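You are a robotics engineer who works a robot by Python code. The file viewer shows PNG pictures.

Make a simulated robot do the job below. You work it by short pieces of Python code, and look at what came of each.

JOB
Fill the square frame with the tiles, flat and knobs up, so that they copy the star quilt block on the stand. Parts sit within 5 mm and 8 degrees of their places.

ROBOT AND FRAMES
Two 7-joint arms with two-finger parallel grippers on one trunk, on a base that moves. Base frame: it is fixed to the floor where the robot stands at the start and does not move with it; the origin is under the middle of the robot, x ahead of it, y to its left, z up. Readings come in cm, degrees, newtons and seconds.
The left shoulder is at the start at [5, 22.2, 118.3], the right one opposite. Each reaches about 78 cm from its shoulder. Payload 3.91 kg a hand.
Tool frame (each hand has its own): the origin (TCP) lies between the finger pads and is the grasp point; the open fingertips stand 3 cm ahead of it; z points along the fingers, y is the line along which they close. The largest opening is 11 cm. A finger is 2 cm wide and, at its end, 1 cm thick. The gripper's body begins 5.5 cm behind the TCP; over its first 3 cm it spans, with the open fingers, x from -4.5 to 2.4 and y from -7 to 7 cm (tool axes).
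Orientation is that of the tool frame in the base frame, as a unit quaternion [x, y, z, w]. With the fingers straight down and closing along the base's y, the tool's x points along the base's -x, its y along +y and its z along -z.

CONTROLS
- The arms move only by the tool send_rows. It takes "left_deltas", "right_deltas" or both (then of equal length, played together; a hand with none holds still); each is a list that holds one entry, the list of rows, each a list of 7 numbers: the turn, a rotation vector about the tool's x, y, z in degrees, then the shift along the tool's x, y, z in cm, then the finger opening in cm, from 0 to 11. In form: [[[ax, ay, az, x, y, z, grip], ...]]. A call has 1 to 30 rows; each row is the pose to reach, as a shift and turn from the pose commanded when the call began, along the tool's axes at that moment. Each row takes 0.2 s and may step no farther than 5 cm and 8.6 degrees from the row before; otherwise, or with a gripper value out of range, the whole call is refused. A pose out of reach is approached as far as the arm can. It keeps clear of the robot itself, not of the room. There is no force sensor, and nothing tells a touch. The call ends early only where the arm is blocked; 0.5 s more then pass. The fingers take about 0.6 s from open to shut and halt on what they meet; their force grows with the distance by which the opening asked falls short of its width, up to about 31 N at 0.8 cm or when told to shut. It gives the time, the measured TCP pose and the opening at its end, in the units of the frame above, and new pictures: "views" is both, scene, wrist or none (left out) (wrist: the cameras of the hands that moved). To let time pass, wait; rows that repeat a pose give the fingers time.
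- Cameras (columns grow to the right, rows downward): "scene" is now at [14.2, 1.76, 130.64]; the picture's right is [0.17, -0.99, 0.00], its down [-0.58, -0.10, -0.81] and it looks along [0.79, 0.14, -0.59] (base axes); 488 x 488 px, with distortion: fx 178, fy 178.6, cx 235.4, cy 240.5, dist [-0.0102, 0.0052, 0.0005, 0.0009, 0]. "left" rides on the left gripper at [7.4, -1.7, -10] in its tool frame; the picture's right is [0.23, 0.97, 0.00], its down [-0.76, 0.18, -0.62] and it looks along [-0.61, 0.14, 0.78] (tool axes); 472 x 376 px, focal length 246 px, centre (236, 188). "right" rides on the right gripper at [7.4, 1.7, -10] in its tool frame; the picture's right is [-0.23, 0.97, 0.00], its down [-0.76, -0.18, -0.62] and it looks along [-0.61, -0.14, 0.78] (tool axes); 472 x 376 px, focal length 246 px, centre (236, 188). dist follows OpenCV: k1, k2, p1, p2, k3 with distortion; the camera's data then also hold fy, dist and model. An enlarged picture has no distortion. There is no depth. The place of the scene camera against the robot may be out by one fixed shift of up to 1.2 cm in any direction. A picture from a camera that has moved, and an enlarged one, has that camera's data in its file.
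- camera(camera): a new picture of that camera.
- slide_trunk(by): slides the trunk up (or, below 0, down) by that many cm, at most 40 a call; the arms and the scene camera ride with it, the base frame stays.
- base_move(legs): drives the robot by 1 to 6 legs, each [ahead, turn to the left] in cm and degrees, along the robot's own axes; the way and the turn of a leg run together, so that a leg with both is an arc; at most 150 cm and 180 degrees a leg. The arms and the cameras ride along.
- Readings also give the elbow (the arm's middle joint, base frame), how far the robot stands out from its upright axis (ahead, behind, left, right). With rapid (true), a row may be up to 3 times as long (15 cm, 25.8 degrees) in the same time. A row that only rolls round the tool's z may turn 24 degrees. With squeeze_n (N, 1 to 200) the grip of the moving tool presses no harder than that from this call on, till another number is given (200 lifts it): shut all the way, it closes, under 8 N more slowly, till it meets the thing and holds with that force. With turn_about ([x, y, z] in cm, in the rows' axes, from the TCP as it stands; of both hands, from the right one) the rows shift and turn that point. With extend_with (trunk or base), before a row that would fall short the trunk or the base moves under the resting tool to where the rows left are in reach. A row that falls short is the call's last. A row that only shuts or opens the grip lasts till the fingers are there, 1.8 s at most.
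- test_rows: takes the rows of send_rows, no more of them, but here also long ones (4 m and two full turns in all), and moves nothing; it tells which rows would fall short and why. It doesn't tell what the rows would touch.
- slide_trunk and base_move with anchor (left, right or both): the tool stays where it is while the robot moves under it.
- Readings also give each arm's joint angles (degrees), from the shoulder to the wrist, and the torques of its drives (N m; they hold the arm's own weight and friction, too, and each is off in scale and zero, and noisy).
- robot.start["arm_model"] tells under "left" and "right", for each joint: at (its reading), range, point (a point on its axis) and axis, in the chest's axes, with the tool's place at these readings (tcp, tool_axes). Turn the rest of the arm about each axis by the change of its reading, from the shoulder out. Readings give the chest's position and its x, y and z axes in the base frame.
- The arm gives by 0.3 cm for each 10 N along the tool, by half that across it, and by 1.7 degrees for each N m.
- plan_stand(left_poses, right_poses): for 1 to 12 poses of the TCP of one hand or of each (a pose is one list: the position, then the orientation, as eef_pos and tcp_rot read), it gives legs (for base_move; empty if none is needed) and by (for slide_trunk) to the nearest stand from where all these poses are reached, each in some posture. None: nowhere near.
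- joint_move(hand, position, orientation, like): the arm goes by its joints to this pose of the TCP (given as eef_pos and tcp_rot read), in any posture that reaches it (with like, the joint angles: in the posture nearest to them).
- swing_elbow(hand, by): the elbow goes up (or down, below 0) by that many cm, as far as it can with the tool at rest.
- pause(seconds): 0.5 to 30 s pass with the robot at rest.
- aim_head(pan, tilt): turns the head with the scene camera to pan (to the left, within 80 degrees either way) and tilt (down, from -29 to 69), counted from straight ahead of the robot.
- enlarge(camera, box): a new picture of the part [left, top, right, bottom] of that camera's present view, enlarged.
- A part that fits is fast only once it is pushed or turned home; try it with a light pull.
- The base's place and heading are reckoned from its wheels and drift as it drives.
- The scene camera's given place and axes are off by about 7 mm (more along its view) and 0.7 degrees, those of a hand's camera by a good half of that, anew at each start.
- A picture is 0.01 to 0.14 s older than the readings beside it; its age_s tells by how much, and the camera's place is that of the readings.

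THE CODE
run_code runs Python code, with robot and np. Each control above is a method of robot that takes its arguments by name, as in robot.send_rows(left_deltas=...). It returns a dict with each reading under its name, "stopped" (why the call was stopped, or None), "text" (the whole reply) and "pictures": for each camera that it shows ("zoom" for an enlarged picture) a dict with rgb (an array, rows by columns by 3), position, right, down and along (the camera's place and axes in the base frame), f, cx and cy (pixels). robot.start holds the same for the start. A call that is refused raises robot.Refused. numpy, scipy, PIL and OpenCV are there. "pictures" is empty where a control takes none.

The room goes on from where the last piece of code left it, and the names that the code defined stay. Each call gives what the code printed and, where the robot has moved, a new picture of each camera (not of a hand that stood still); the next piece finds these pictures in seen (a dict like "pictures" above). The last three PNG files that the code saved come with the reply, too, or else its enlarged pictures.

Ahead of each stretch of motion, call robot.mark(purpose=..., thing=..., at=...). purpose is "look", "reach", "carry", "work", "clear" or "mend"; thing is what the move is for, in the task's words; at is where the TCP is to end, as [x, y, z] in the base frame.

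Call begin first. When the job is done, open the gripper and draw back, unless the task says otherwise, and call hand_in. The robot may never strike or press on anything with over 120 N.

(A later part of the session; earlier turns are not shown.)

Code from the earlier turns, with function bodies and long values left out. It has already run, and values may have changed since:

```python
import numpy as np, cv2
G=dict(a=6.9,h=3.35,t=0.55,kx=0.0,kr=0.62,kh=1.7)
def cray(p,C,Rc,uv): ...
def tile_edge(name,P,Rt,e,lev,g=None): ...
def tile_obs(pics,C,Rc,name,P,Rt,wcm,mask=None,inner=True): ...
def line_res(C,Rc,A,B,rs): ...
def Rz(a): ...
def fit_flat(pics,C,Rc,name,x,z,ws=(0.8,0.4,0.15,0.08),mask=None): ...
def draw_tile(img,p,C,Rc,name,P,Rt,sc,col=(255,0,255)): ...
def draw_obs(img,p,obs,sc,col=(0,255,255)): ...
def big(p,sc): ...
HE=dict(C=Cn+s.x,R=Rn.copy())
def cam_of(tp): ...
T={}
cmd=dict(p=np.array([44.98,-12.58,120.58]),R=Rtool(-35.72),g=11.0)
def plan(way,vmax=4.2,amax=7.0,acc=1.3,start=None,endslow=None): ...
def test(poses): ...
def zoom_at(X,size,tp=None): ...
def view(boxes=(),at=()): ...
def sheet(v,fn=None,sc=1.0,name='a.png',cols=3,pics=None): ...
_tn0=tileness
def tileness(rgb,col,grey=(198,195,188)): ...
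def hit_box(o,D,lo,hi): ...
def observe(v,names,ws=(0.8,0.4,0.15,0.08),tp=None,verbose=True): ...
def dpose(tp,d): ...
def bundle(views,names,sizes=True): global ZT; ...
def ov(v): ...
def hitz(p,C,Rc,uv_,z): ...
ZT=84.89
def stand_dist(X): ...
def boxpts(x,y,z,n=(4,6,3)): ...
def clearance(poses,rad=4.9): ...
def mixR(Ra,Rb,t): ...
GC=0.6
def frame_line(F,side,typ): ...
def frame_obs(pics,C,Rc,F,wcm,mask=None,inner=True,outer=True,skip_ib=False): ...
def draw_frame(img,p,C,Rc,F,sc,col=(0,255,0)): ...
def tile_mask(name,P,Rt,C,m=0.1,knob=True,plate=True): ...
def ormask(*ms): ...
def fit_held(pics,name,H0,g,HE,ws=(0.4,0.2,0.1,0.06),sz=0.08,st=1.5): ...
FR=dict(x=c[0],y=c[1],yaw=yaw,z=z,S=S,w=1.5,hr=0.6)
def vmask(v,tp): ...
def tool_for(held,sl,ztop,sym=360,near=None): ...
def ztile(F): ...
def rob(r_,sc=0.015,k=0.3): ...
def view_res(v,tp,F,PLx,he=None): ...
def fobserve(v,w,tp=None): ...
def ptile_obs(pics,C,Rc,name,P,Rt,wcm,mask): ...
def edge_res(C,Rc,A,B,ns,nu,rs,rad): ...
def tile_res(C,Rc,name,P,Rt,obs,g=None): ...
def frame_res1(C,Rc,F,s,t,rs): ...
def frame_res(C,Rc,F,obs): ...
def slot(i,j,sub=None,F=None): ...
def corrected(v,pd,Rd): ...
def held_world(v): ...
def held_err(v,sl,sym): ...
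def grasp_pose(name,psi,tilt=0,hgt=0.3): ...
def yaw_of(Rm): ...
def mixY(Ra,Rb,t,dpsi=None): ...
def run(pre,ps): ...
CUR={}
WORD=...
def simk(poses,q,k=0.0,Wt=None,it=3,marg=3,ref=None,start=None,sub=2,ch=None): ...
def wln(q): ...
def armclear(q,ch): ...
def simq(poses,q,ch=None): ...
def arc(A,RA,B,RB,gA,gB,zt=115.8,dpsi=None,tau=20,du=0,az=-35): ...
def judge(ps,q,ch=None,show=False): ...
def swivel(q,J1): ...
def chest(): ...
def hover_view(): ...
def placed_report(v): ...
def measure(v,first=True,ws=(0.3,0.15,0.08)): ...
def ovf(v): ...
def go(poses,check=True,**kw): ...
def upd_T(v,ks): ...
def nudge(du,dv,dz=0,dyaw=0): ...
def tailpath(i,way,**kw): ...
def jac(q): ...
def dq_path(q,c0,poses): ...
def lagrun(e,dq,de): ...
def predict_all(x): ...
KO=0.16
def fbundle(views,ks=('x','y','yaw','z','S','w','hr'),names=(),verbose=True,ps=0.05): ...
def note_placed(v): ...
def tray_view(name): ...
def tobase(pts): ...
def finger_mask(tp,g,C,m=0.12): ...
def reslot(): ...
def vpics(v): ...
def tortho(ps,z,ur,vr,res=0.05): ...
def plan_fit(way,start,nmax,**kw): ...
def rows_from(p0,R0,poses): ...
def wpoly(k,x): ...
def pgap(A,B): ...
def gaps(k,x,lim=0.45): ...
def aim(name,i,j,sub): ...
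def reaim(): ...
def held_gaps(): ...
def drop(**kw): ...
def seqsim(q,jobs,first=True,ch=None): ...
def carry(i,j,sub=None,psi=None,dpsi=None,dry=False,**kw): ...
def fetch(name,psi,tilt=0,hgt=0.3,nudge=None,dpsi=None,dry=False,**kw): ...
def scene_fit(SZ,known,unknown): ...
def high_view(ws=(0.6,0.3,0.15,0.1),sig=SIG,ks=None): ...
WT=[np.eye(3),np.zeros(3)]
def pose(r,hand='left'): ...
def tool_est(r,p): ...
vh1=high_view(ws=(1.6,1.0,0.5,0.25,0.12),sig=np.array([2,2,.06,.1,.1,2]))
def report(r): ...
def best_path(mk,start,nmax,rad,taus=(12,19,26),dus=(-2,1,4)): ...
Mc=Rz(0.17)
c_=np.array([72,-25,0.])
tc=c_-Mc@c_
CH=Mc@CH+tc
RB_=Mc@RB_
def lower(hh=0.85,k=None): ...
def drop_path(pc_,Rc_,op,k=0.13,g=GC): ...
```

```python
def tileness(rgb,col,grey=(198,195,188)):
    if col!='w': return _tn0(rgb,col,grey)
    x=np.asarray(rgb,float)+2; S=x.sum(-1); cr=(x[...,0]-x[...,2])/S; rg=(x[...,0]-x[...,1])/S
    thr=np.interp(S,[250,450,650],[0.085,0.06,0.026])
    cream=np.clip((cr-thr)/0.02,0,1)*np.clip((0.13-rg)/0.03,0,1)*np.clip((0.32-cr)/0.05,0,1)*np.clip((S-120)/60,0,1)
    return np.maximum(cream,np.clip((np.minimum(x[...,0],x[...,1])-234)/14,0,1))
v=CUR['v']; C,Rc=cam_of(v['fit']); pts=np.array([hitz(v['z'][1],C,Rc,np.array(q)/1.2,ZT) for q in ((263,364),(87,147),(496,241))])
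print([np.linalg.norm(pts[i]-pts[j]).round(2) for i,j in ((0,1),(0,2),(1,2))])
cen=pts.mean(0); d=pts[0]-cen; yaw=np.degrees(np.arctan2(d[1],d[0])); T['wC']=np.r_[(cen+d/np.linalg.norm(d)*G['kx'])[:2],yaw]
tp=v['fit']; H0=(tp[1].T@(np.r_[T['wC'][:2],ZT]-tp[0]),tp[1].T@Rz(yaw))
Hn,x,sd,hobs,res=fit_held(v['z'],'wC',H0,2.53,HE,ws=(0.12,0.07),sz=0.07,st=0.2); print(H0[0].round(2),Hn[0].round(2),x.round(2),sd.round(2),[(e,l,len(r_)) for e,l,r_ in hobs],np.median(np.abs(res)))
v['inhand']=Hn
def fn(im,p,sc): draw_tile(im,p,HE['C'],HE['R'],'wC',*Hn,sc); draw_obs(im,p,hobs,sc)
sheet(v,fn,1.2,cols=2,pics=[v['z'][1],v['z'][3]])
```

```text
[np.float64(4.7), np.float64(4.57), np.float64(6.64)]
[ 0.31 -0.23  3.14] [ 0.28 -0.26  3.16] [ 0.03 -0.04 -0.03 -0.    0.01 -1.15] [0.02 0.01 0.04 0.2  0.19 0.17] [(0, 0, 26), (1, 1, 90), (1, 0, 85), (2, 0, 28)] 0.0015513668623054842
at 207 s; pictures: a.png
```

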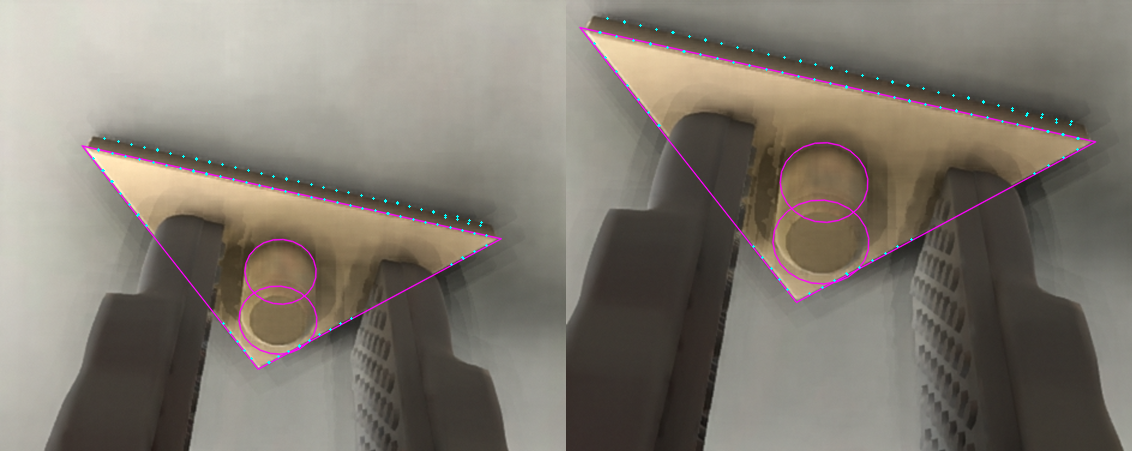

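```python
carry(-1,0,sub=0,dus=(1,4))
```

```text
aim shift [-0.02  0.  ] gaps {'bB': 0.16, 'bA': 0.16, 'rail': 0.05} entry {'bB': 0.16, 'bA': 0.16, 'rail': 0.24}
corr [ 0.28 -0.26  0.  ] psi at frame 0.6
tau 12 du 1 rows 27 q end [ 108.  137. -107.   53.   82.  -79.  -30.] margins [62.  9. 40. 42. 66. 13. 58.] arm clear 9.2 hand clear 3.0 J1 range [103. 109.]
t 213.3 stopped None dp [ 0.08  0.07 -0.02] dR [-0.24  0.07 -0.21] grip 1.09 elbow uvz [ 34.38  15.44 115.21] q [106.4, 136.5, -107.8, 53.2, 84.0, -77.9, -30.2] chest z 121.37
view 49 est-cmd [ 0.08 -0.01 -0.02] [-0.12  0.02 -0.22]
held moved [-2.060e-01 -1.000e-03 -2.300e-02 -3.100e-02  3.000e-02  2.047e+00] sd [0.015 0.012 0.032 0.687 0.506 0.29 ] [(0, 0, 27), (1, 1, 92), (1, 0, 93), (2, 0, 29)] 0.0015
fit-cmd [ 0.006 -0.008 -0.049] [-0.11  0.05 -0.14] dv [-0.07  0.01 -0.03  0.01  0.03  0.08] sd [0.008 0.016 0.009 0.063 0.084 0.041]
 rails [(1, 'it', 28, -0.0), (1, 'ot', 27, -0.01), (2, 'it', 114, 0.003), (2, 'ob', 86, 0.003), (2, 'ot', 89, -0.004), (3, 'it', 34, 0.012), (3, 'ot', 34, -0.0)]
 placed (du,dv,dyaw,n,res) {'bB': [-0.03, 0.06, -0.1, 152, 0.003], 'bA': [-0.03, 0.02, -0.0, 114, 0.005], 'wA': [-0.01, 0.05, -0.1, 7, 0.002], 'rD': [0.05, 0.03, -0.1, 19, 0.006], 'wD': [-0.11, -0.03, 0.1, 34, 0.009]}
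ERR [-0.014 -0.015  1.178  1.908  0.101  0.123]
aim shift [-0.02  0.04] gaps {'bB': 0.12, 'bA': 0.13, 'rail': 0.05} entry {'bB': 0.12, 'bA': 0.13, 'rail': 0.24}
ERR [-0.014 -0.056  1.178  1.908  0.101  0.123]
at 213 s; pictures: scene, left, a.png, b.png
```

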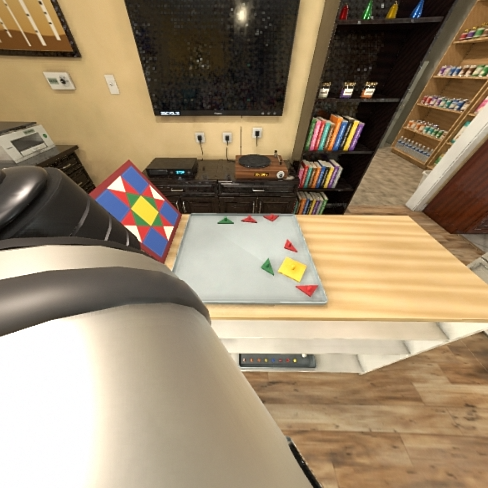

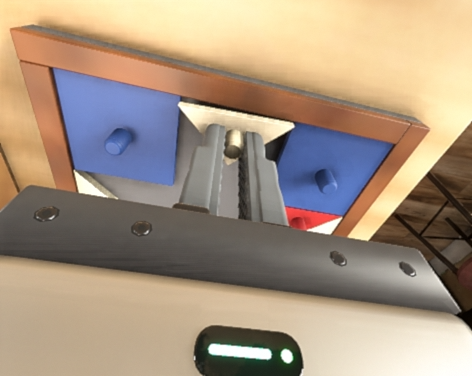

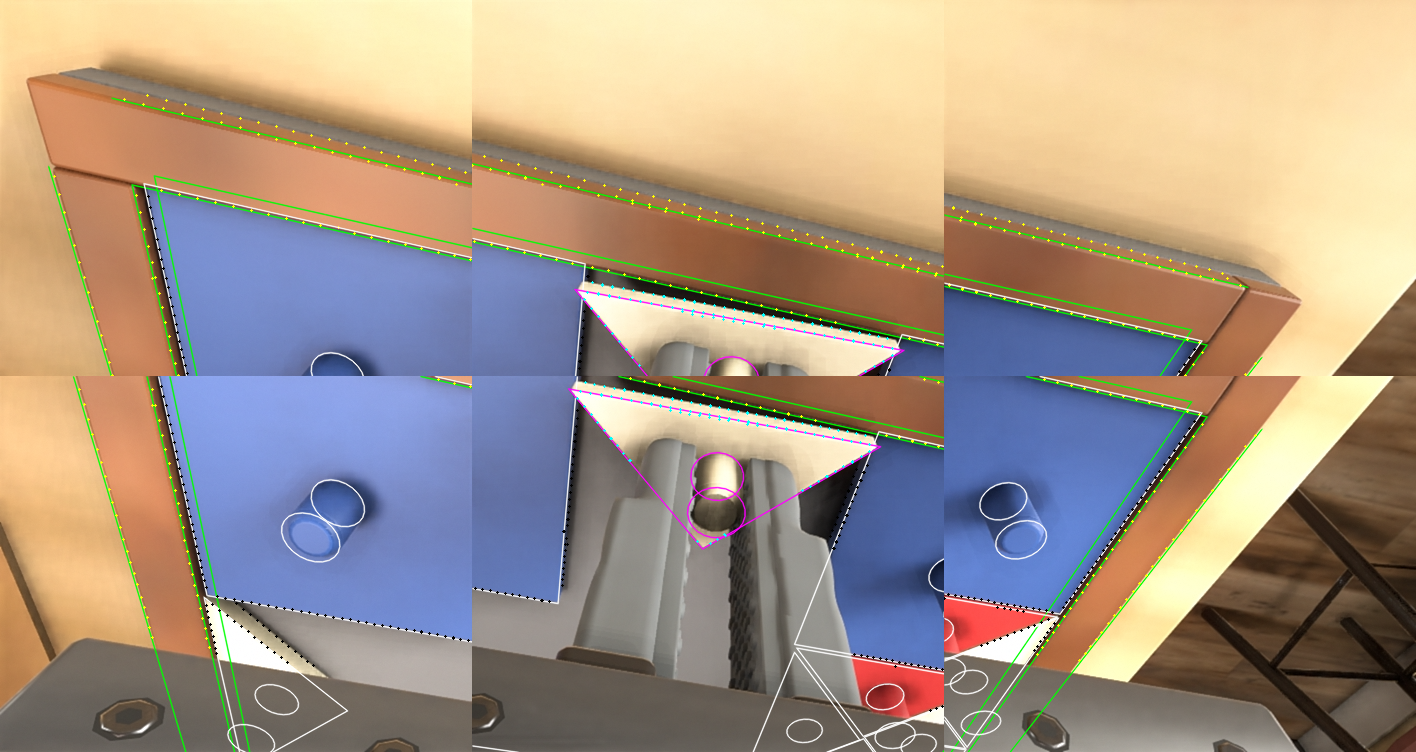

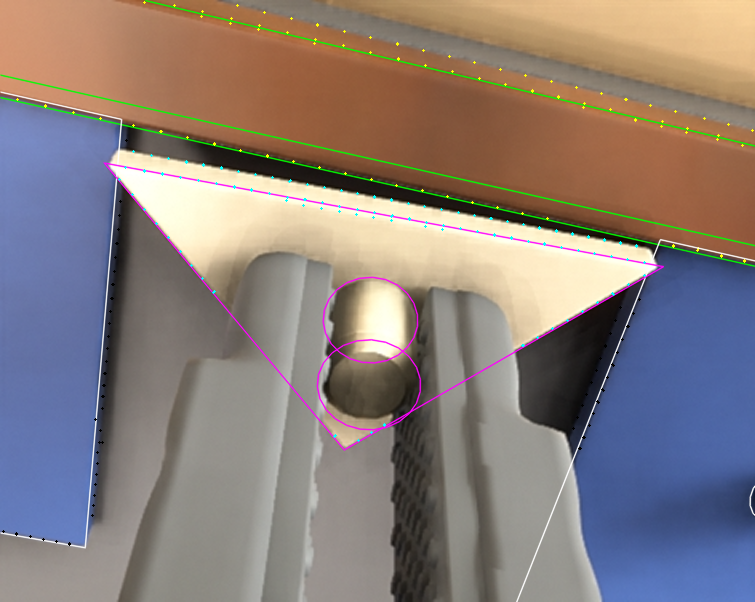

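```python
lower()
```

```text
t 213.9 stopped None dp [ 0.12 -0.13  0.03] dR [-0.16  0.29  0.19] grip 1.09 elbow uvz [ 34.68  15.3  115.07] q [107.0, 135.9, -108.3, 51.9, 84.0, -77.6, -32.2] chest z 121.37
view 50 est-cmd [ 0.09 -0.11  0.  ] [-0.15  0.2   0.16]
held moved [ 0.001 -0.    -0.002 -0.002 -0.003 -0.003] sd [0.009 0.011 0.018 0.298 0.277 0.166] [(0, 0, 27), (1, 1, 92), (1, 0, 93), (2, 0, 29)] 0.0014
fit-cmd [0.013 0.016 0.   ] [-0.15  0.2   0.25] dv [-0.07  0.13 -0.    0.    0.01  0.09] sd [0.007 0.016 0.009 0.063 0.084 0.041]
 rails [(1, 'it', 29, 0.0), (1, 'ot', 29, -0.007), (2, 'it', 121, 0.004), (2, 'ob', 84, 0.004), (2, 'ot', 85, -0.003), (3, 'it', 32, 0.011), (3, 'ot', 32, 0.002)]
 placed (du,dv,dyaw,n,res) {'bB': [-0.04, 0.04, -0.1, 155, 0.002], 'bA': [-0.03, 0.02, -0.0, 116, 0.005], 'wA': [-0.01, 0.05, -0.1, 9, 0.001], 'rD': [0.04, 0.04, -0.1, 13, 0.009], 'wD': [-0.09, -0.03, 0.1, 26, 0.015]}
ERR [0.197 0.02  0.898 0.39  0.156 0.008]
aim shift [-0.02  0.03] gaps {'bB': 0.13, 'bA': 0.13, 'rail': 0.05} entry {'bB': 0.13, 'bA': 0.13, 'rail': 0.24}
ERR [0.197 0.029 0.898 0.39  0.156 0.008]
gaps now {'bB': 0.15, 'bA': 0.11, 'rail': 0.22}
at 214 s; pictures: scene, b.png
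```

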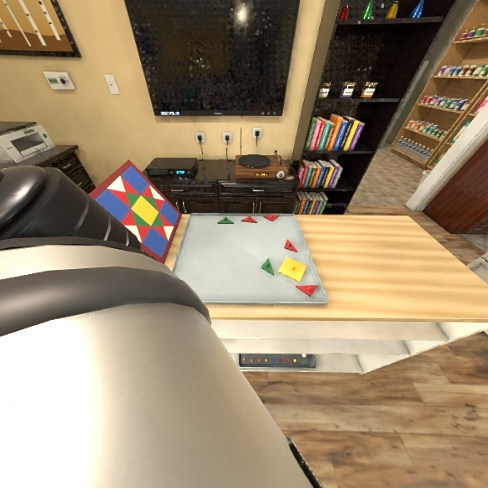

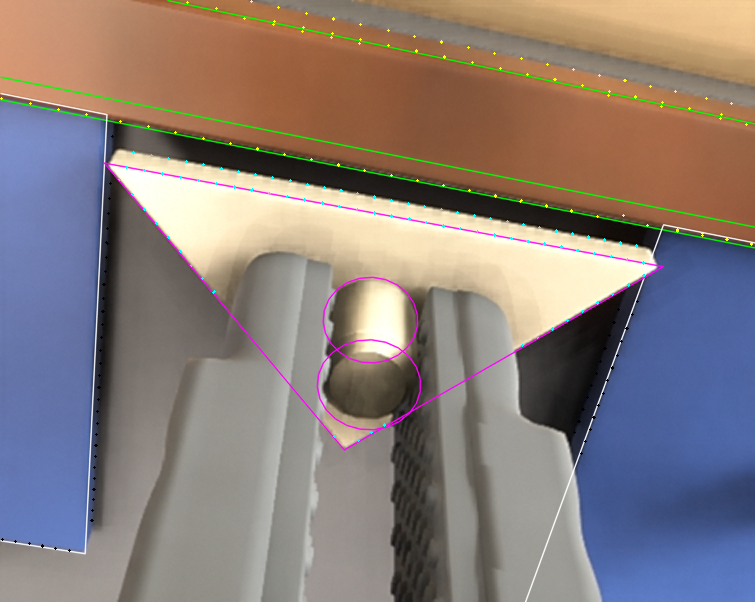

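```python
drop(dz=-0.05,extra=(-0.05,0.0,0))
```

```text
drop [-0.24 -0.09 -0.95] [ 0.05 -0.15 -0.39]
t 215.1 stopped None dp [0.04 0.01 0.17] dR [-0.29  0.08  0.12] grip 1.09 elbow uvz [ 34.32  15.18 114.56] q [107.9, 136.4, -109.3, 51.8, 83.7, -76.7, -33.0] chest z 121.38
view 51 est-cmd [0.08 0.02 0.16] [-0.24  0.13  0.06]
held moved [-0.    -0.001  0.     0.001  0.008  0.052] sd [0.016 0.016 0.02  0.3   0.284 0.298] [(0, 0, 27), (2, 0, 29)] 0.0012
fit-cmd [-0.023  0.046  0.161] [-0.22  0.17  0.14] dv [-0.1   0.02  0.    0.02  0.04  0.08] sd [0.007 0.016 0.009 0.059 0.086 0.04 ]
 rails [(1, 'it', 25, 0.001), (1, 'ot', 24, -0.01), (2, 'it', 148, -0.001), (2, 'ob', 92, 0.001), (2, 'ot', 94, -0.009), (3, 'it', 29, 0.014), (3, 'ot', 29, -0.0)]
 placed (du,dv,dyaw,n,res) {'bB': [-0.03, 0.05, -0.1, 152, 0.003], 'bA': [-0.02, 0.02, 0.0, 125, 0.007], 'wA': [-0.01, 0.05, -0.1, 4, 0.002], 'rD': [0.04, 0.04, -0.1, 6, 0.009]}
ERR [-0.078  0.033  0.111 -0.058 -0.009  0.073]
gaps now {'bB': 0.17, 'bA': 0.11, 'rail': -0.03}
at 215 s; pictures: scene, left, a.png
```

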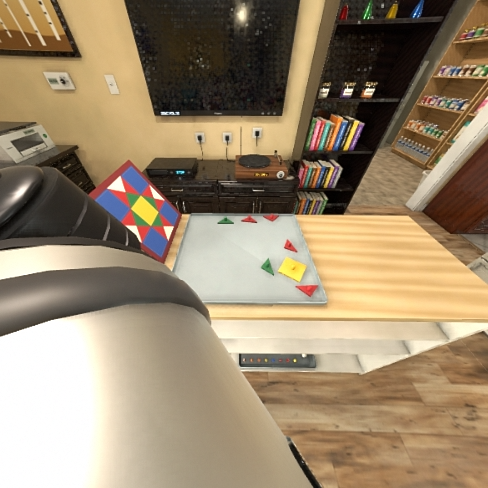

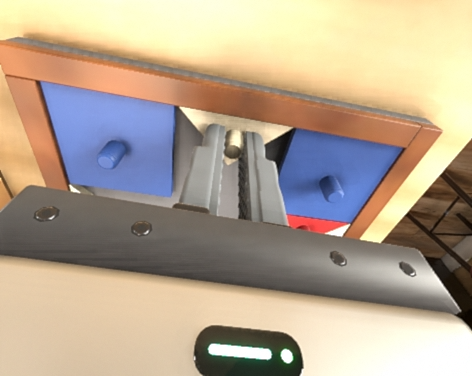

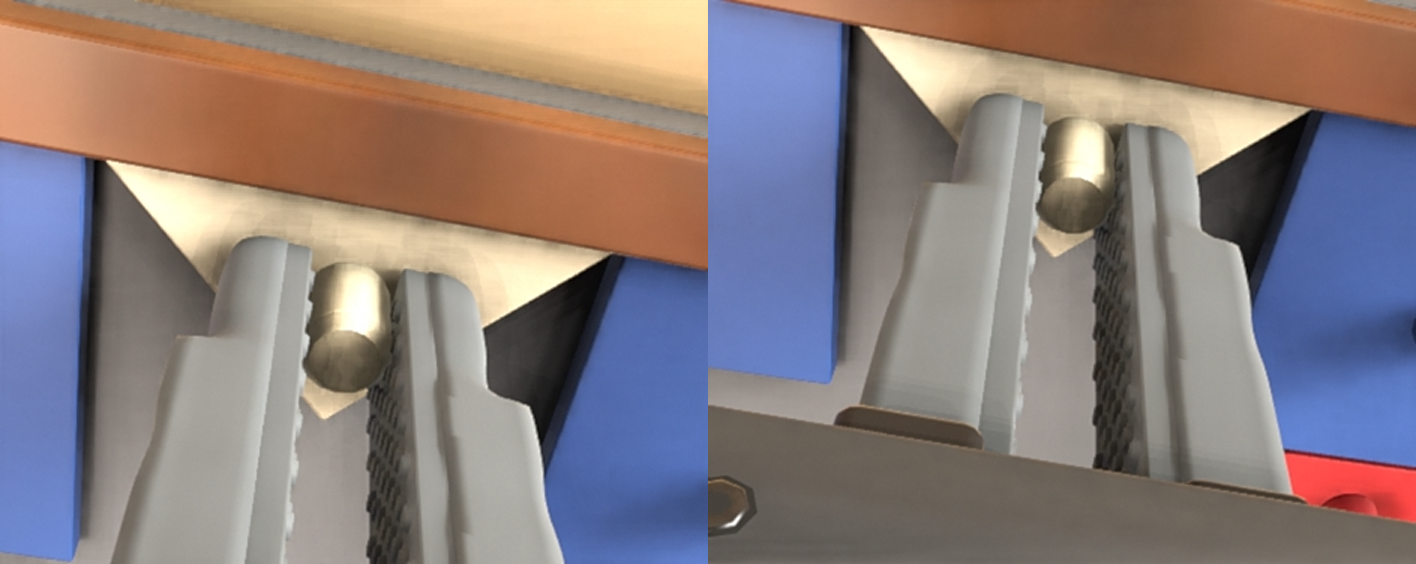

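```python
T['rH']=vh1['seen']['rH'].copy()
fetch('rH',4.0,tilt=12,hgt=0.25,nudge=(0.04,-0.02,-0.06),dus=(1,4))
```

```text
tau 26 du 4 rows 27 q end [ 70.  36. -75.  35.  68. -71.  55.] margins [ 64.  10.  39.  33.  64.  23. 110.] arm clear 8.7 hand clear 4.3 J1 range [68. 70.]
t 221.5 stopped None dp [ 0.02 -0.06 -0.05] dR [-0.09  0.15  0.07] grip 2.49 elbow uvz [ 57.22 -22.02 113.44] q [69.2, 35.5, -74.3, 34.5, 67.7, -71.0, 54.9] chest z 121.74
view 52 est-cmd [ 0.01 -0.03  0.04] [-0.01  0.11  0.01]
dv [-0.06 -0.03 -0.1  -0.04  0.01  0.01] {'rG': [0.09, 0.07, 0.07], 'rH': [0.12, 0.03, 0.04]}
tile in tool [-0.018  0.041  3.407]
at 222 s; pictures: scene, left, a.png
```

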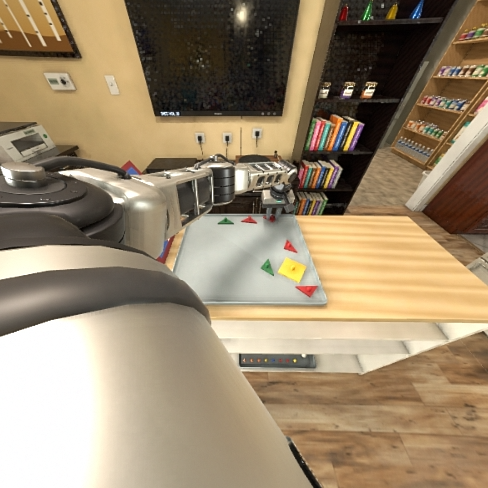

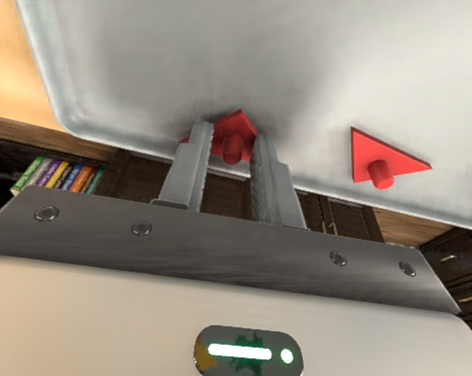

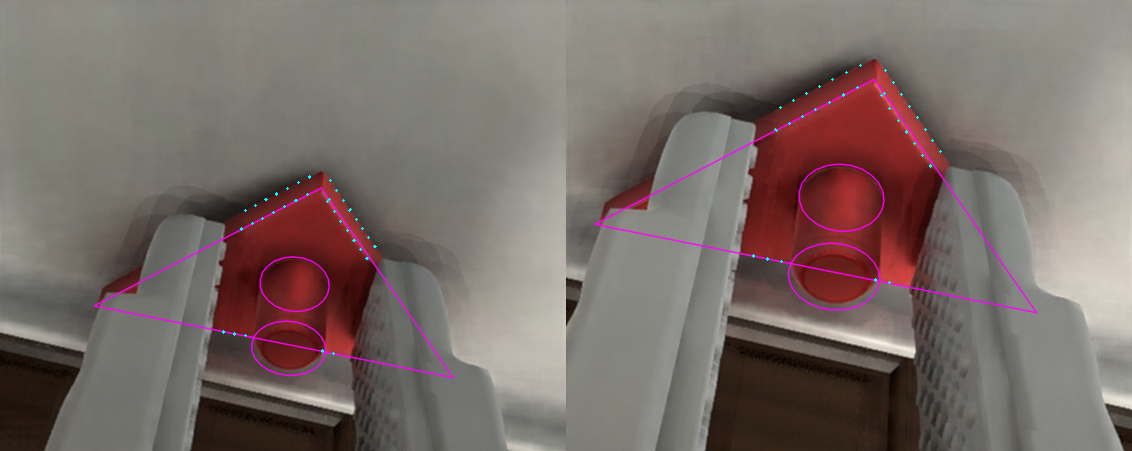

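```python
carry(0,-1,sub=180)
```

```text
aim shift [-0.07 -0.04] gaps {'bC': 0.07, 'rC': 0.28, 'gB': 0.3, 'wD': 0.08, 'rail': 0.05} entry {'bC': 0.2, 'rC': 0.41, 'gB': 0.43, 'wD': 0.21, 'rail': 0.37}
corr [-0.2   0.04  0.  ] psi at frame 0.7
tau 12 du -2 rows 26 q end [ 109.  130. -112.   60.   87.  -67.  -18.] margins [ 61.  14.  35.  33.  69.  25. 104.] arm clear 5.7 hand clear 2.6 J1 range [104. 109.]
t 227.9 stopped None dp [-0.03 -0.29  0.1 ] dR [ 0.21 -0.   -0.05] grip 1.09 elbow uvz [ 37.27  14.39 114.6 ] q [111.3, 131.4, -111.7, 60.4, 83.9, -67.2, -17.5] chest z 122.19
view 53 est-cmd [-0.04 -0.31 -0.04] [ 0.15 -0.01 -0.01]
held moved [-0.075  0.018  0.03   0.324  0.1    0.162] sd [0.033 0.009 0.053 0.605 0.481 0.292] [(0, 1, 56), (0, 0, 40), (1, 0, 8), (2, 1, 41), (2, 0, 28)] 0.0057
fit-cmd [-0.149 -0.188 -0.066] [0.15 0.02 0.07] dv [-0.11  0.12 -0.02 -0.    0.03  0.08] sd [0.02  0.011 0.016 0.062 0.075 0.053]
 rails [(0, 'it', 28, 0.02), (1, 'it', 27, -0.001), (1, 'ot', 23, -0.007), (3, 'it', 42, -0.013), (3, 'ot', 102, -0.001)]
 placed (du,dv,dyaw,n,res) {'bB': [-0.02, 0.05, -0.2, 38, 0.003], 'bC': [-0.04, 0.03, 0.0, 71, 0.005], 'bD': [0.02, 0.07, -0.0, 72, 0.001], 'bA': [-0.03, -0.0, -0.1, 18, 0.002], 'wA': [-0.03, 0.07, -0.0, 31, 0.003], 'rD': [0.04, 0.05, 0.2, 44, 0.007], 'rA': [-0.0, 0.08, -0.2, 42, 0.001], 'wB': [0.07, 0.06, -0.2, 15, 0.002], 'rC': [0.05, -0.05, 0.1, 5, 0.026], 'rF': [0.09, -0.0, -0.0, 59, 0.002], 'gA': [0.12, 0.01, -0.5, 124, 0.005], 'gB': [0.11, -0.15, 0.1, 147, 0.004], 'wD': [-0.09, -0.03, -0.0, 177, 0.004]}
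ERR [-0.247  0.165  1.214  0.232 -0.119  0.174]
aim shift [-0.07 -0.04] gaps {'bC': 0.08, 'rC': 0.28, 'gB': 0.29, 'wD': 0.09, 'rail': 0.05} entry {'bC': 0.21, 'rC': 0.41, 'gB': 0.42, 'wD': 0.22, 'rail': 0.37}
ERR [-0.252  0.166  1.214  0.232 -0.119  0.174]
at 228 s; pictures: scene, left, a.png, b.png
```

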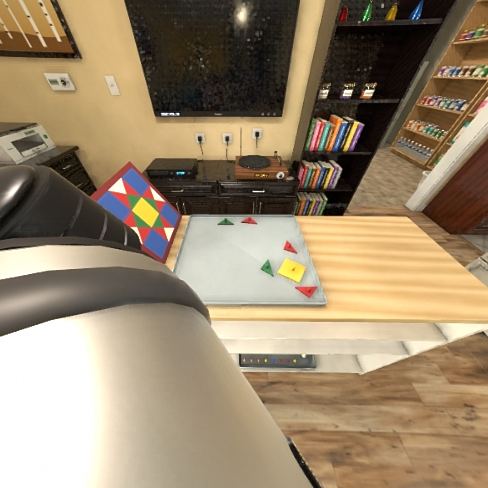

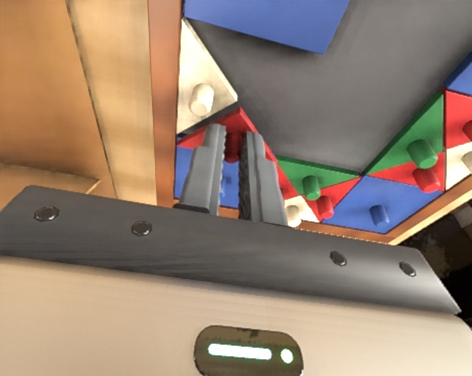

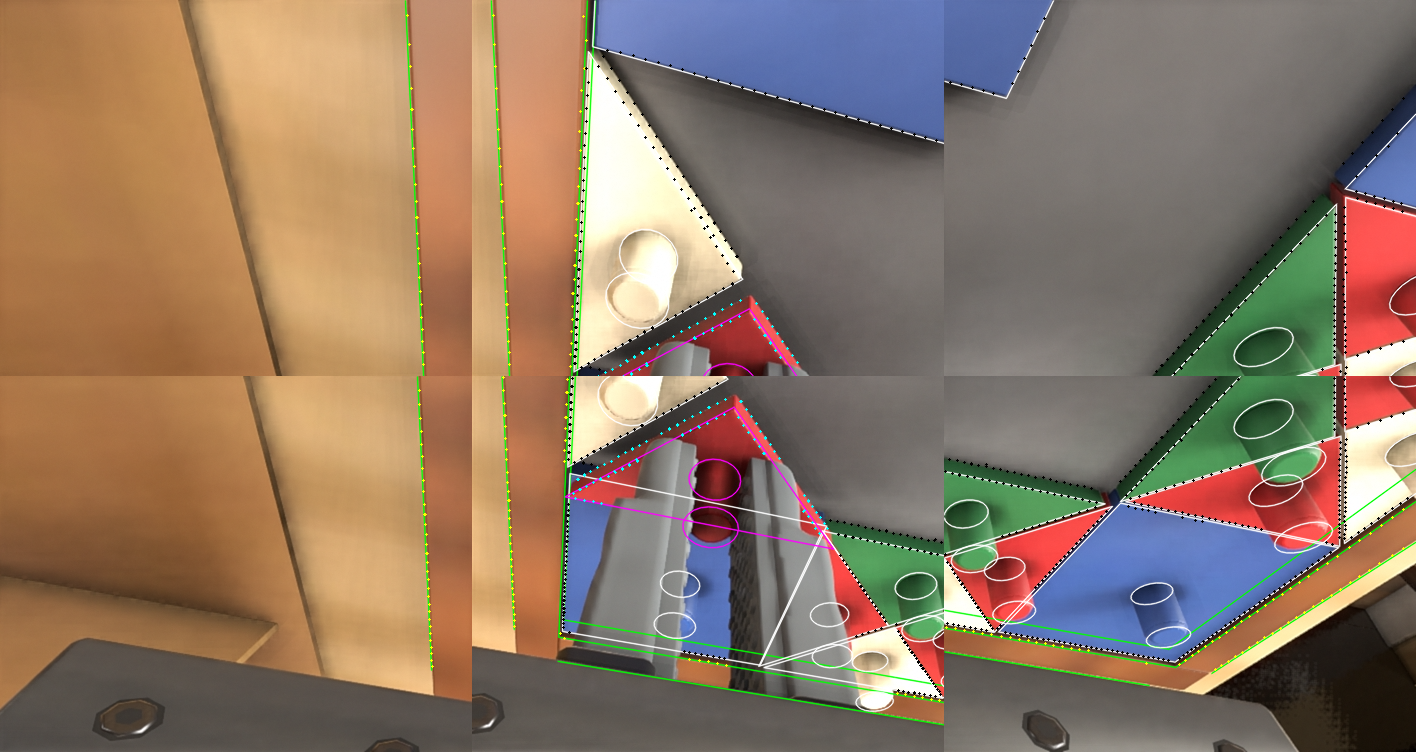

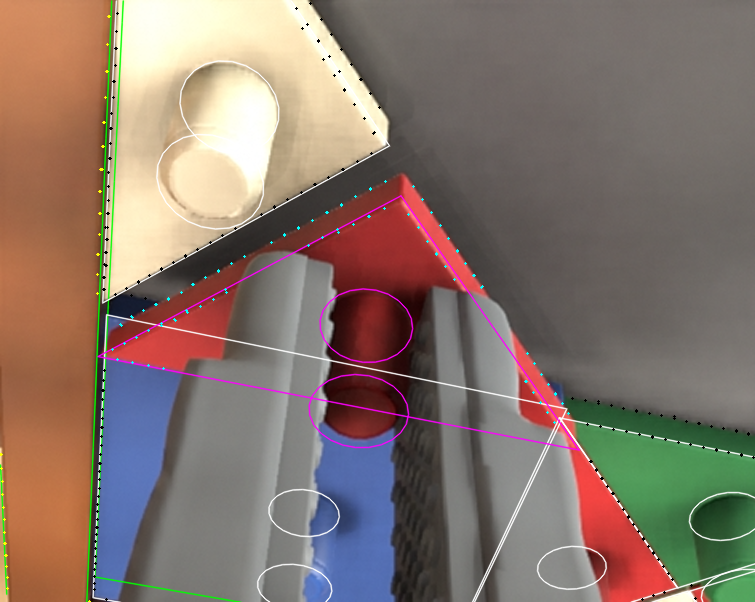

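```python
drop(dz=-0.05,extra=(0.0,-0.03,0))
```

```text
drop [ 0.3  -0.14 -1.26] [ 0.14  0.16 -0.23]
t 229.0 stopped None dp [-0.09 -0.11  0.09] dR [ 0.18 -0.14  0.2 ] grip 1.09 elbow uvz [ 37.85  14.2  114.31] q [113.3, 130.6, -114.1, 58.5, 83.7, -65.9, -18.2] chest z 122.19
view 54 est-cmd [-0.05 -0.05  0.03] [ 0.15 -0.14  0.15]
held moved [-0.037 -0.042 -0.003 -0.096 -0.024 -0.265] sd [0.014 0.008 0.02  0.288 0.265 0.208] [(0, 1, 50), (0, 0, 40), (1, 0, 8), (2, 1, 40), (2, 0, 26)] 0.0034
fit-cmd [-0.201 -0.045  0.015] [ 0.11 -0.1   0.28] dv [-0.15  0.01 -0.01 -0.03  0.04  0.13] sd [0.021 0.011 0.017 0.067 0.087 0.06 ]
 rails [(1, 'it', 22, -0.0), (1, 'ot', 18, -0.008), (3, 'it', 42, -0.01), (3, 'ot', 91, -0.003)]
 placed (du,dv,dyaw,n,res) {'bB': [-0.02, 0.05, -0.2, 40, 0.005], 'bC': [-0.04, 0.03, 0.1, 60, 0.003], 'bD': [0.02, 0.07, -0.0, 39, 0.002], 'wA': [-0.02, 0.07, -0.0, 25, 0.002], 'rD': [0.03, 0.01, 0.1, 29, 0.003], 'rA': [0.01, 0.08, -0.2, 41, 0.002], 'rC': [0.05, -0.05, 0.1, 5, 0.024], 'rF': [0.1, -0.01, -0.0, 47, 0.003], 'gA': [0.13, 0.0, -0.5, 121, 0.005], 'gB': [0.11, -0.16, 0.1, 144, 0.004], 'wD': [-0.08, -0.02, -0.1, 162, 0.005]}
ERR [ 0.027  0.161  0.03  -0.054 -0.083 -0.031]
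gaps now {'bC': 0.04, 'rC': 0.25, 'gB': 0.26, 'wD': 0.22, 'rail': 0.21}
at 229 s; pictures: scene, left, a.png
```

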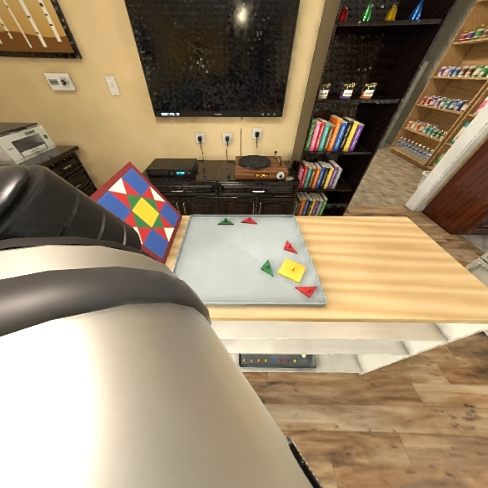

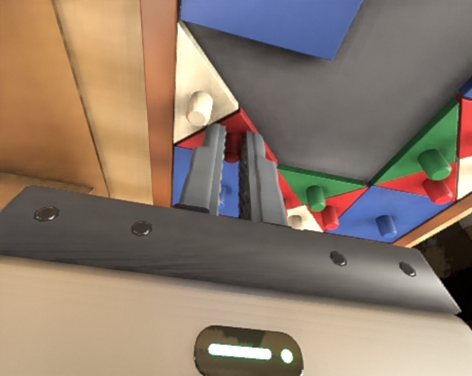

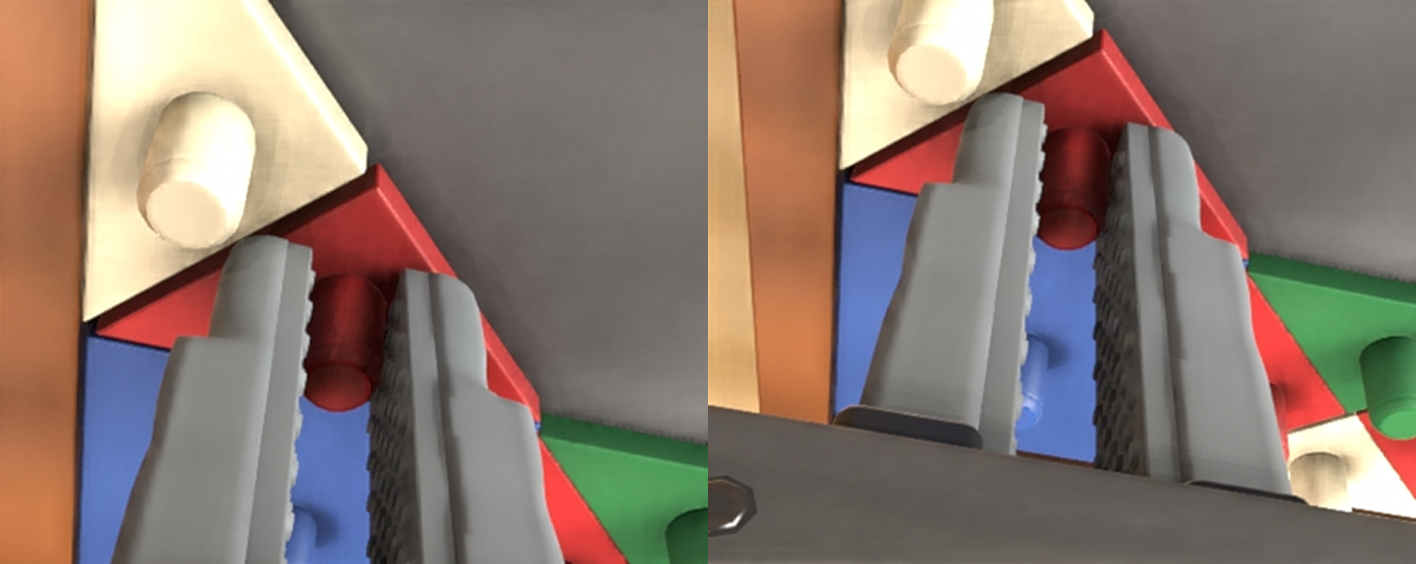

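```python
fetch('rG',-7.8,nudge=(0.0,-0.22,0.04))
```

```text
tau 19 du 1 rows 26 q end [ 69.  49. -81.  41.  87. -75.  33.] margins [ 58.  16.  34.  39.  71.  25. 127.] arm clear 5.1 hand clear 3.8 J1 range [67. 70.]
t 235.2 stopped None dp [ 0.06 -0.05  0.05] dR [-0.11 -0.01 -0.19] grip 2.61 elbow uvz [ 58.55 -14.89 114.67] q [67.6, 49.4, -77.3, 41.5, 83.9, -76.2, 33.3] chest z 121.7
view 55 est-cmd [ 0.09 -0.08 -0.07] [-0.05 -0.05 -0.24]
dv [-0.03 -0.   -0.01 -0.01 -0.    0.01] {'gD': [0.1, -0.03, 0.0], 'rG': [0.0, 0.03, -0.03]}
tile in tool [0.048 0.121 3.224]
at 235 s; pictures: scene, left, a.png
```

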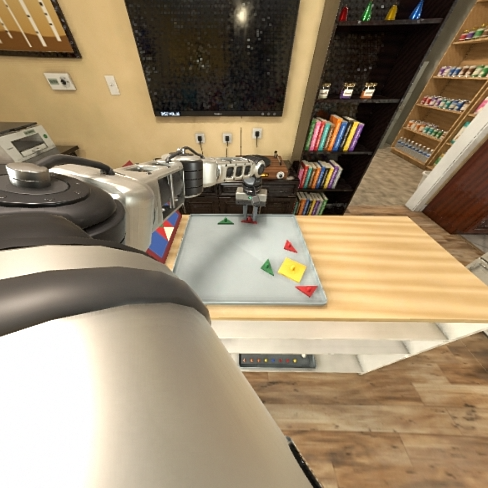

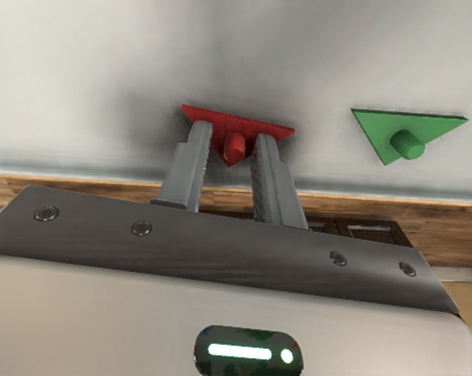

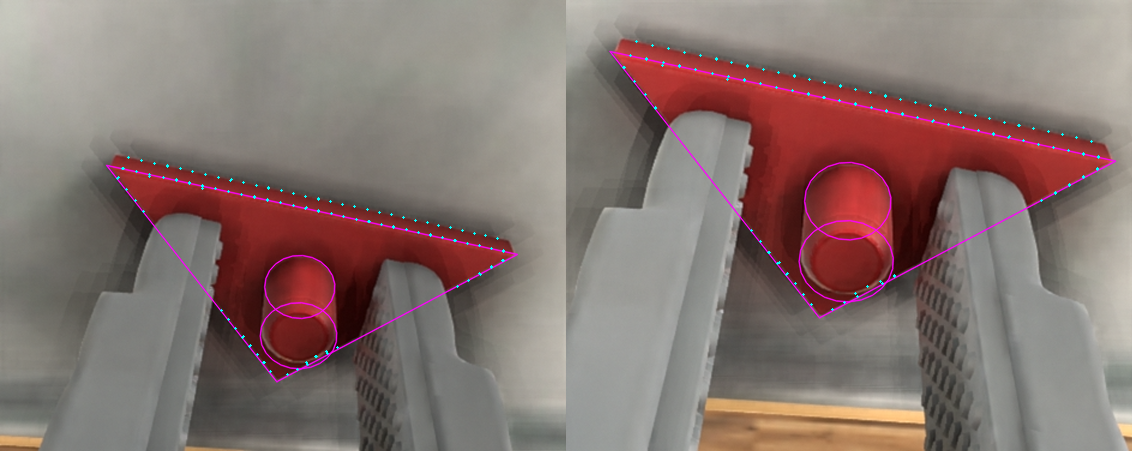

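```python
carry(0,-1,sub=0)
```

```text
aim shift [-0.    0.03] gaps {'bB': 0.05, 'wD': 0.05, 'rH': 0.12, 'rail': 0.12} entry {'bB': 0.19, 'wD': 0.19, 'rH': 0.25, 'rail': 0.44}
corr [0.   0.12 0.  ] psi at frame 0.3
tau 12 du -2 rows 26 q end [ 109.  129. -112.   58.   84.  -78.  -18.] margins [ 61.  17.  35.  41.  68.  12. 126.] arm clear 5.4 hand clear 3.0 J1 range [105. 110.]
t 241.4 stopped None dp [-0.02 -0.14  0.  ] dR [0.05 0.05 0.07] grip 1.09 elbow uvz [ 38.61  14.53 116.6 ] q [105.3, 128.1, -114.5, 58.2, 88.4, -74.6, -17.0] chest z 121.9
view 56 est-cmd [-0.05 -0.16 -0.05] [ 0.09 -0.01  0.01]
held moved [-0.017  0.     0.017  0.032  0.131 -0.244] sd [0.016 0.013 0.035 0.688 0.548 0.303] [(0, 0, 20), (1, 1, 93), (1, 0, 93), (2, 0, 26)] 0.0016
fit-cmd [-0.082 -0.081 -0.072] [0.13 0.01 0.08] dv [-0.03  0.08 -0.03  0.04  0.02  0.07] sd [0.02  0.011 0.017 0.067 0.083 0.054]
 rails [(1, 'it', 17, -0.0), (1, 'ot', 19, -0.007), (3, 'it', 58, -0.014), (3, 'ot', 92, -0.001)]
 placed (du,dv,dyaw,n,res) {'bB': [-0.04, 0.05, -0.1, 150, 0.002], 'bC': [-0.03, 0.03, 0.0, 11, 0.003], 'bD': [0.03, 0.07, -0.0, 11, 0.003], 'bA': [-0.04, -0.0, -0.0, 110, 0.002], 'wA': [-0.04, 0.07, -0.1, 40, 0.002], 'rD': [0.03, 0.02, 0.0, 80, 0.005], 'rA': [-0.0, 0.08, -0.3, 42, 0.001], 'rF': [0.1, -0.01, -0.0, 6, 0.002], 'gA': [0.13, 0.01, -0.5, 104, 0.006], 'gB': [0.1, -0.07, 0.0, 64, 0.004], 'wD': [-0.09, -0.03, -0.2, 79, 0.003], 'wC': [-0.02, 0.09, -0.1, 40, 0.003], 'rH': [-0.03, 0.02, 0.5, 36, 0.003]}
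ERR [ 0.018  0.269  1.195 -0.161  0.107 -0.16 ]
aim shift [-0.03  0.01] gaps {'bB': 0.06, 'wD': 0.05, 'rH': 0.14, 'rail': 0.1} entry {'bB': 0.19, 'wD': 0.19, 'rH': 0.27, 'rail': 0.42}
ERR [ 0.047  0.291  1.195 -0.161  0.107 -0.16 ]
at 241 s; pictures: scene, left, a.png, b.png
```

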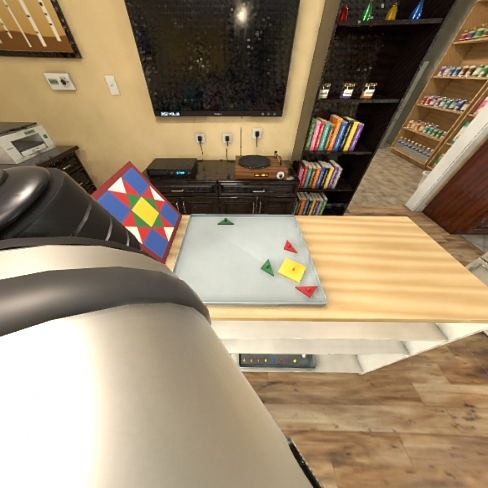

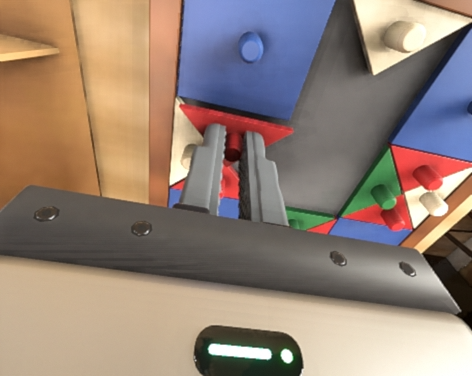

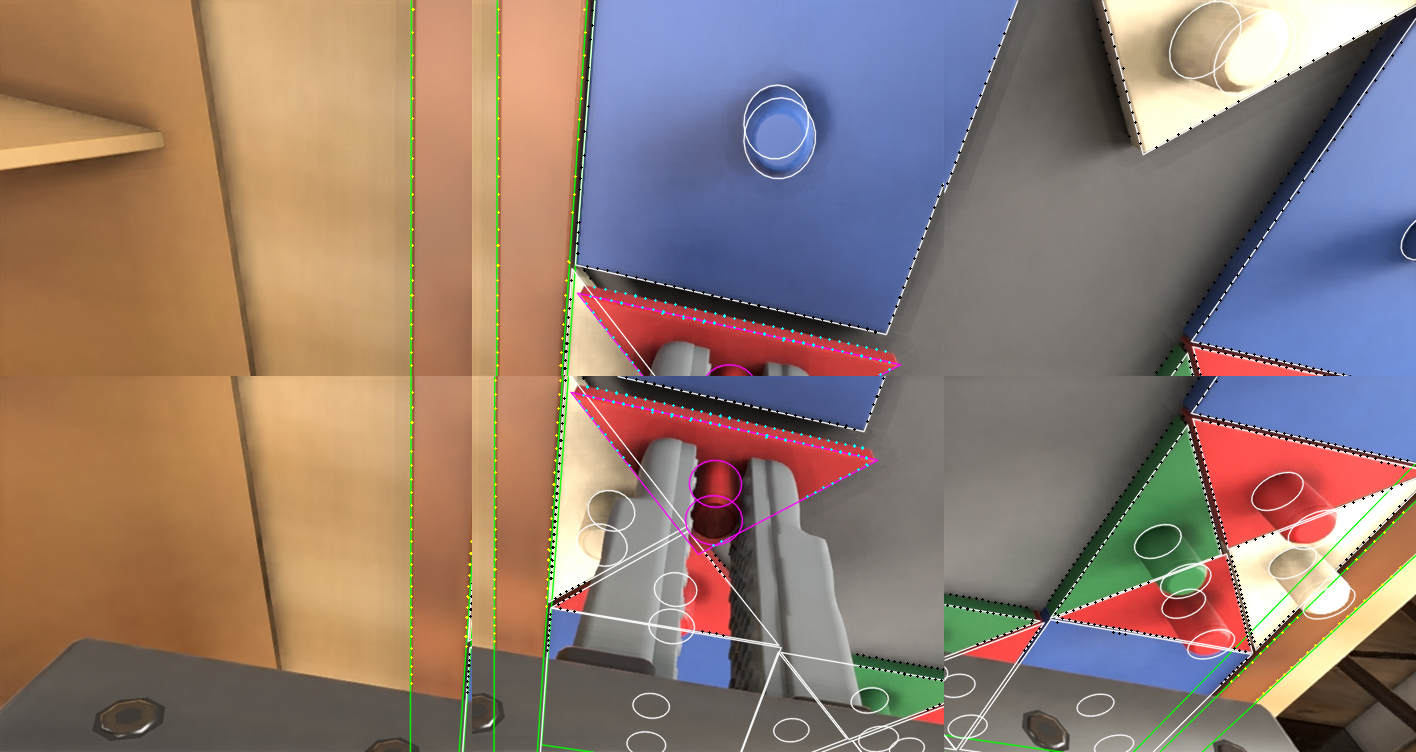

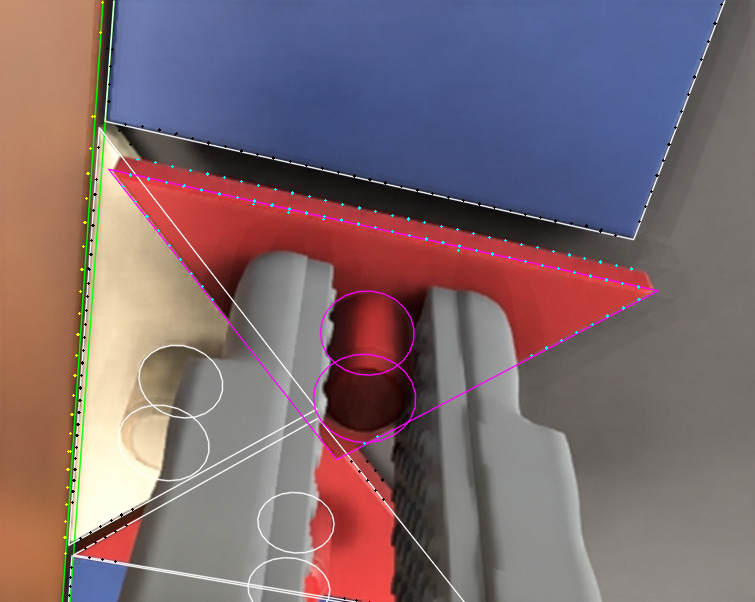

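```python
drop(dz=-0.02,extra=(-0.02,-0.06,0))
```

```text
drop [ 0.01 -0.35 -1.22] [-0.13 -0.14  0.16]
t 242.7 stopped None dp [-0.02 -0.09  0.01] dR [ 0.18  0.2  -0.09] grip 1.09 elbow uvz [ 38.43  14.33 116.26] q [106.9, 128.1, -116.7, 58.1, 88.0, -73.2, -16.7] chest z 121.9
view 57 est-cmd [ 0.07 -0.12 -0.05] [ 0.22  0.16 -0.15]
held moved [ 0.019 -0.033  0.008  0.029 -0.019  0.021] sd [0.014 0.017 0.019 0.299 0.291 0.289] [(0, 0, 24), (1, 0, 93), (2, 0, 28)] 0.0042
fit-cmd [-0.032 -0.083 -0.038] [ 0.31  0.15 -0.05] dv [-0.1   0.04  0.01  0.09 -0.    0.1 ] sd [0.021 0.011 0.018 0.069 0.087 0.061]
 rails [(1, 'it', 12, 0.001), (1, 'ot', 14, -0.01), (3, 'it', 58, -0.013), (3, 'ot', 83, -0.002)]
 placed (du,dv,dyaw,n,res) {'bB': [-0.02, 0.03, -0.1, 168, 0.003], 'bD': [0.03, 0.07, -0.0, 4, 0.004], 'bA': [-0.02, -0.02, -0.0, 84, 0.001], 'wA': [-0.03, 0.06, -0.1, 33, 0.001], 'rD': [0.04, 0.01, 0.1, 51, 0.004], 'rA': [0.01, 0.07, -0.3, 41, 0.001], 'gA': [0.13, -0.0, -0.5, 97, 0.006], 'gB': [0.11, -0.1, 0.1, 54, 0.004], 'wD': [-0.08, -0.02, -0.1, 74, 0.003], 'wC': [-0.05, 0.12, -0.2, 36, 0.006], 'rH': [-0.02, 0.0, 0.3, 29, 0.005]}
ERR [ 0.042 -0.095  0.021 -0.113  0.077 -0.236]
gaps now {'bB': 0.08, 'wD': -0.03, 'rH': 0.17, 'rail': 0.01}
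at 243 s; pictures: scene, left, a.png
```

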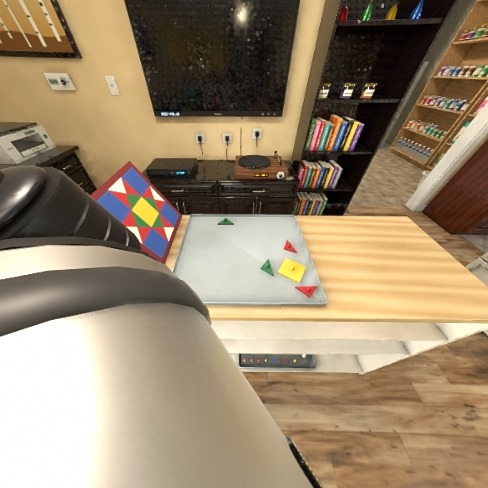

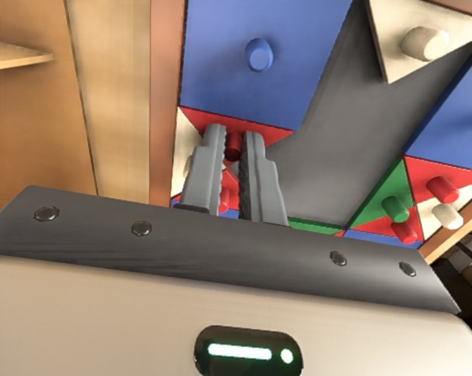

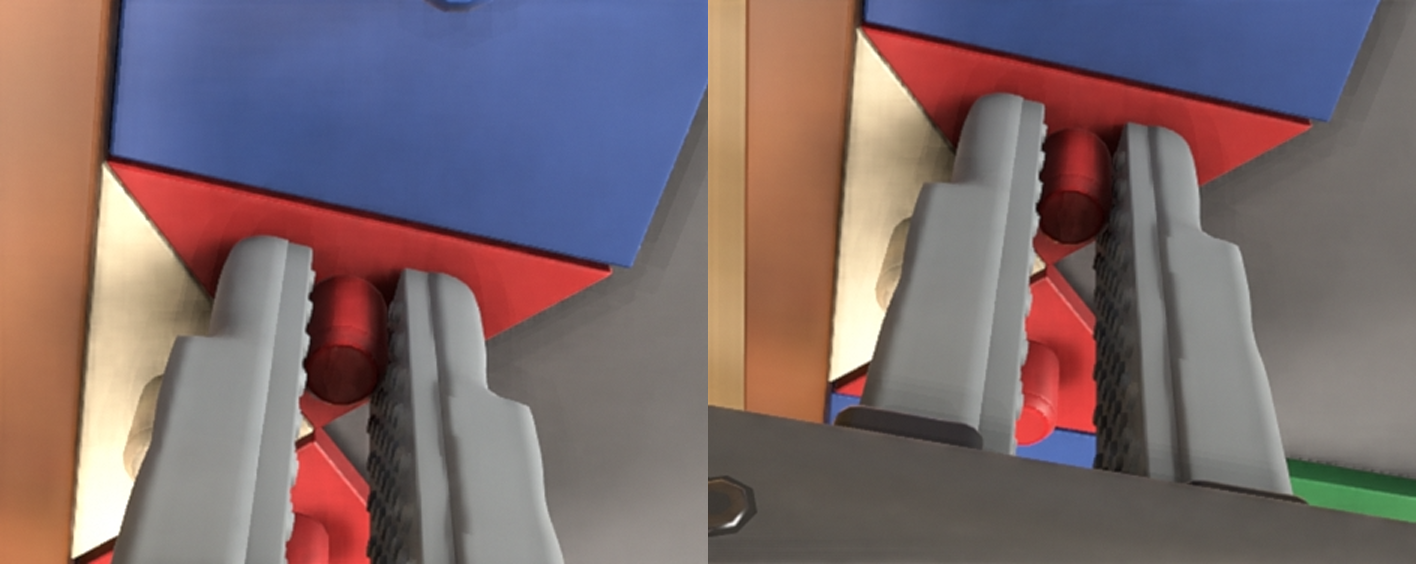

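```python
import inspect
fetch('rE',20.6,nudge=(-0.03,0.06,-0.03),dry=True)
```

```text
tau 12 du 1 rows 27 q end [ 63.  42. -73.  71.  72. -82.  98.] margins [64. 17. 32. 35. 65. 15. 72.] arm clear 5.5 hand clear 3.9 J1 range [62. 66.]
every row is in reach
at 243 s; pictures: scene
```

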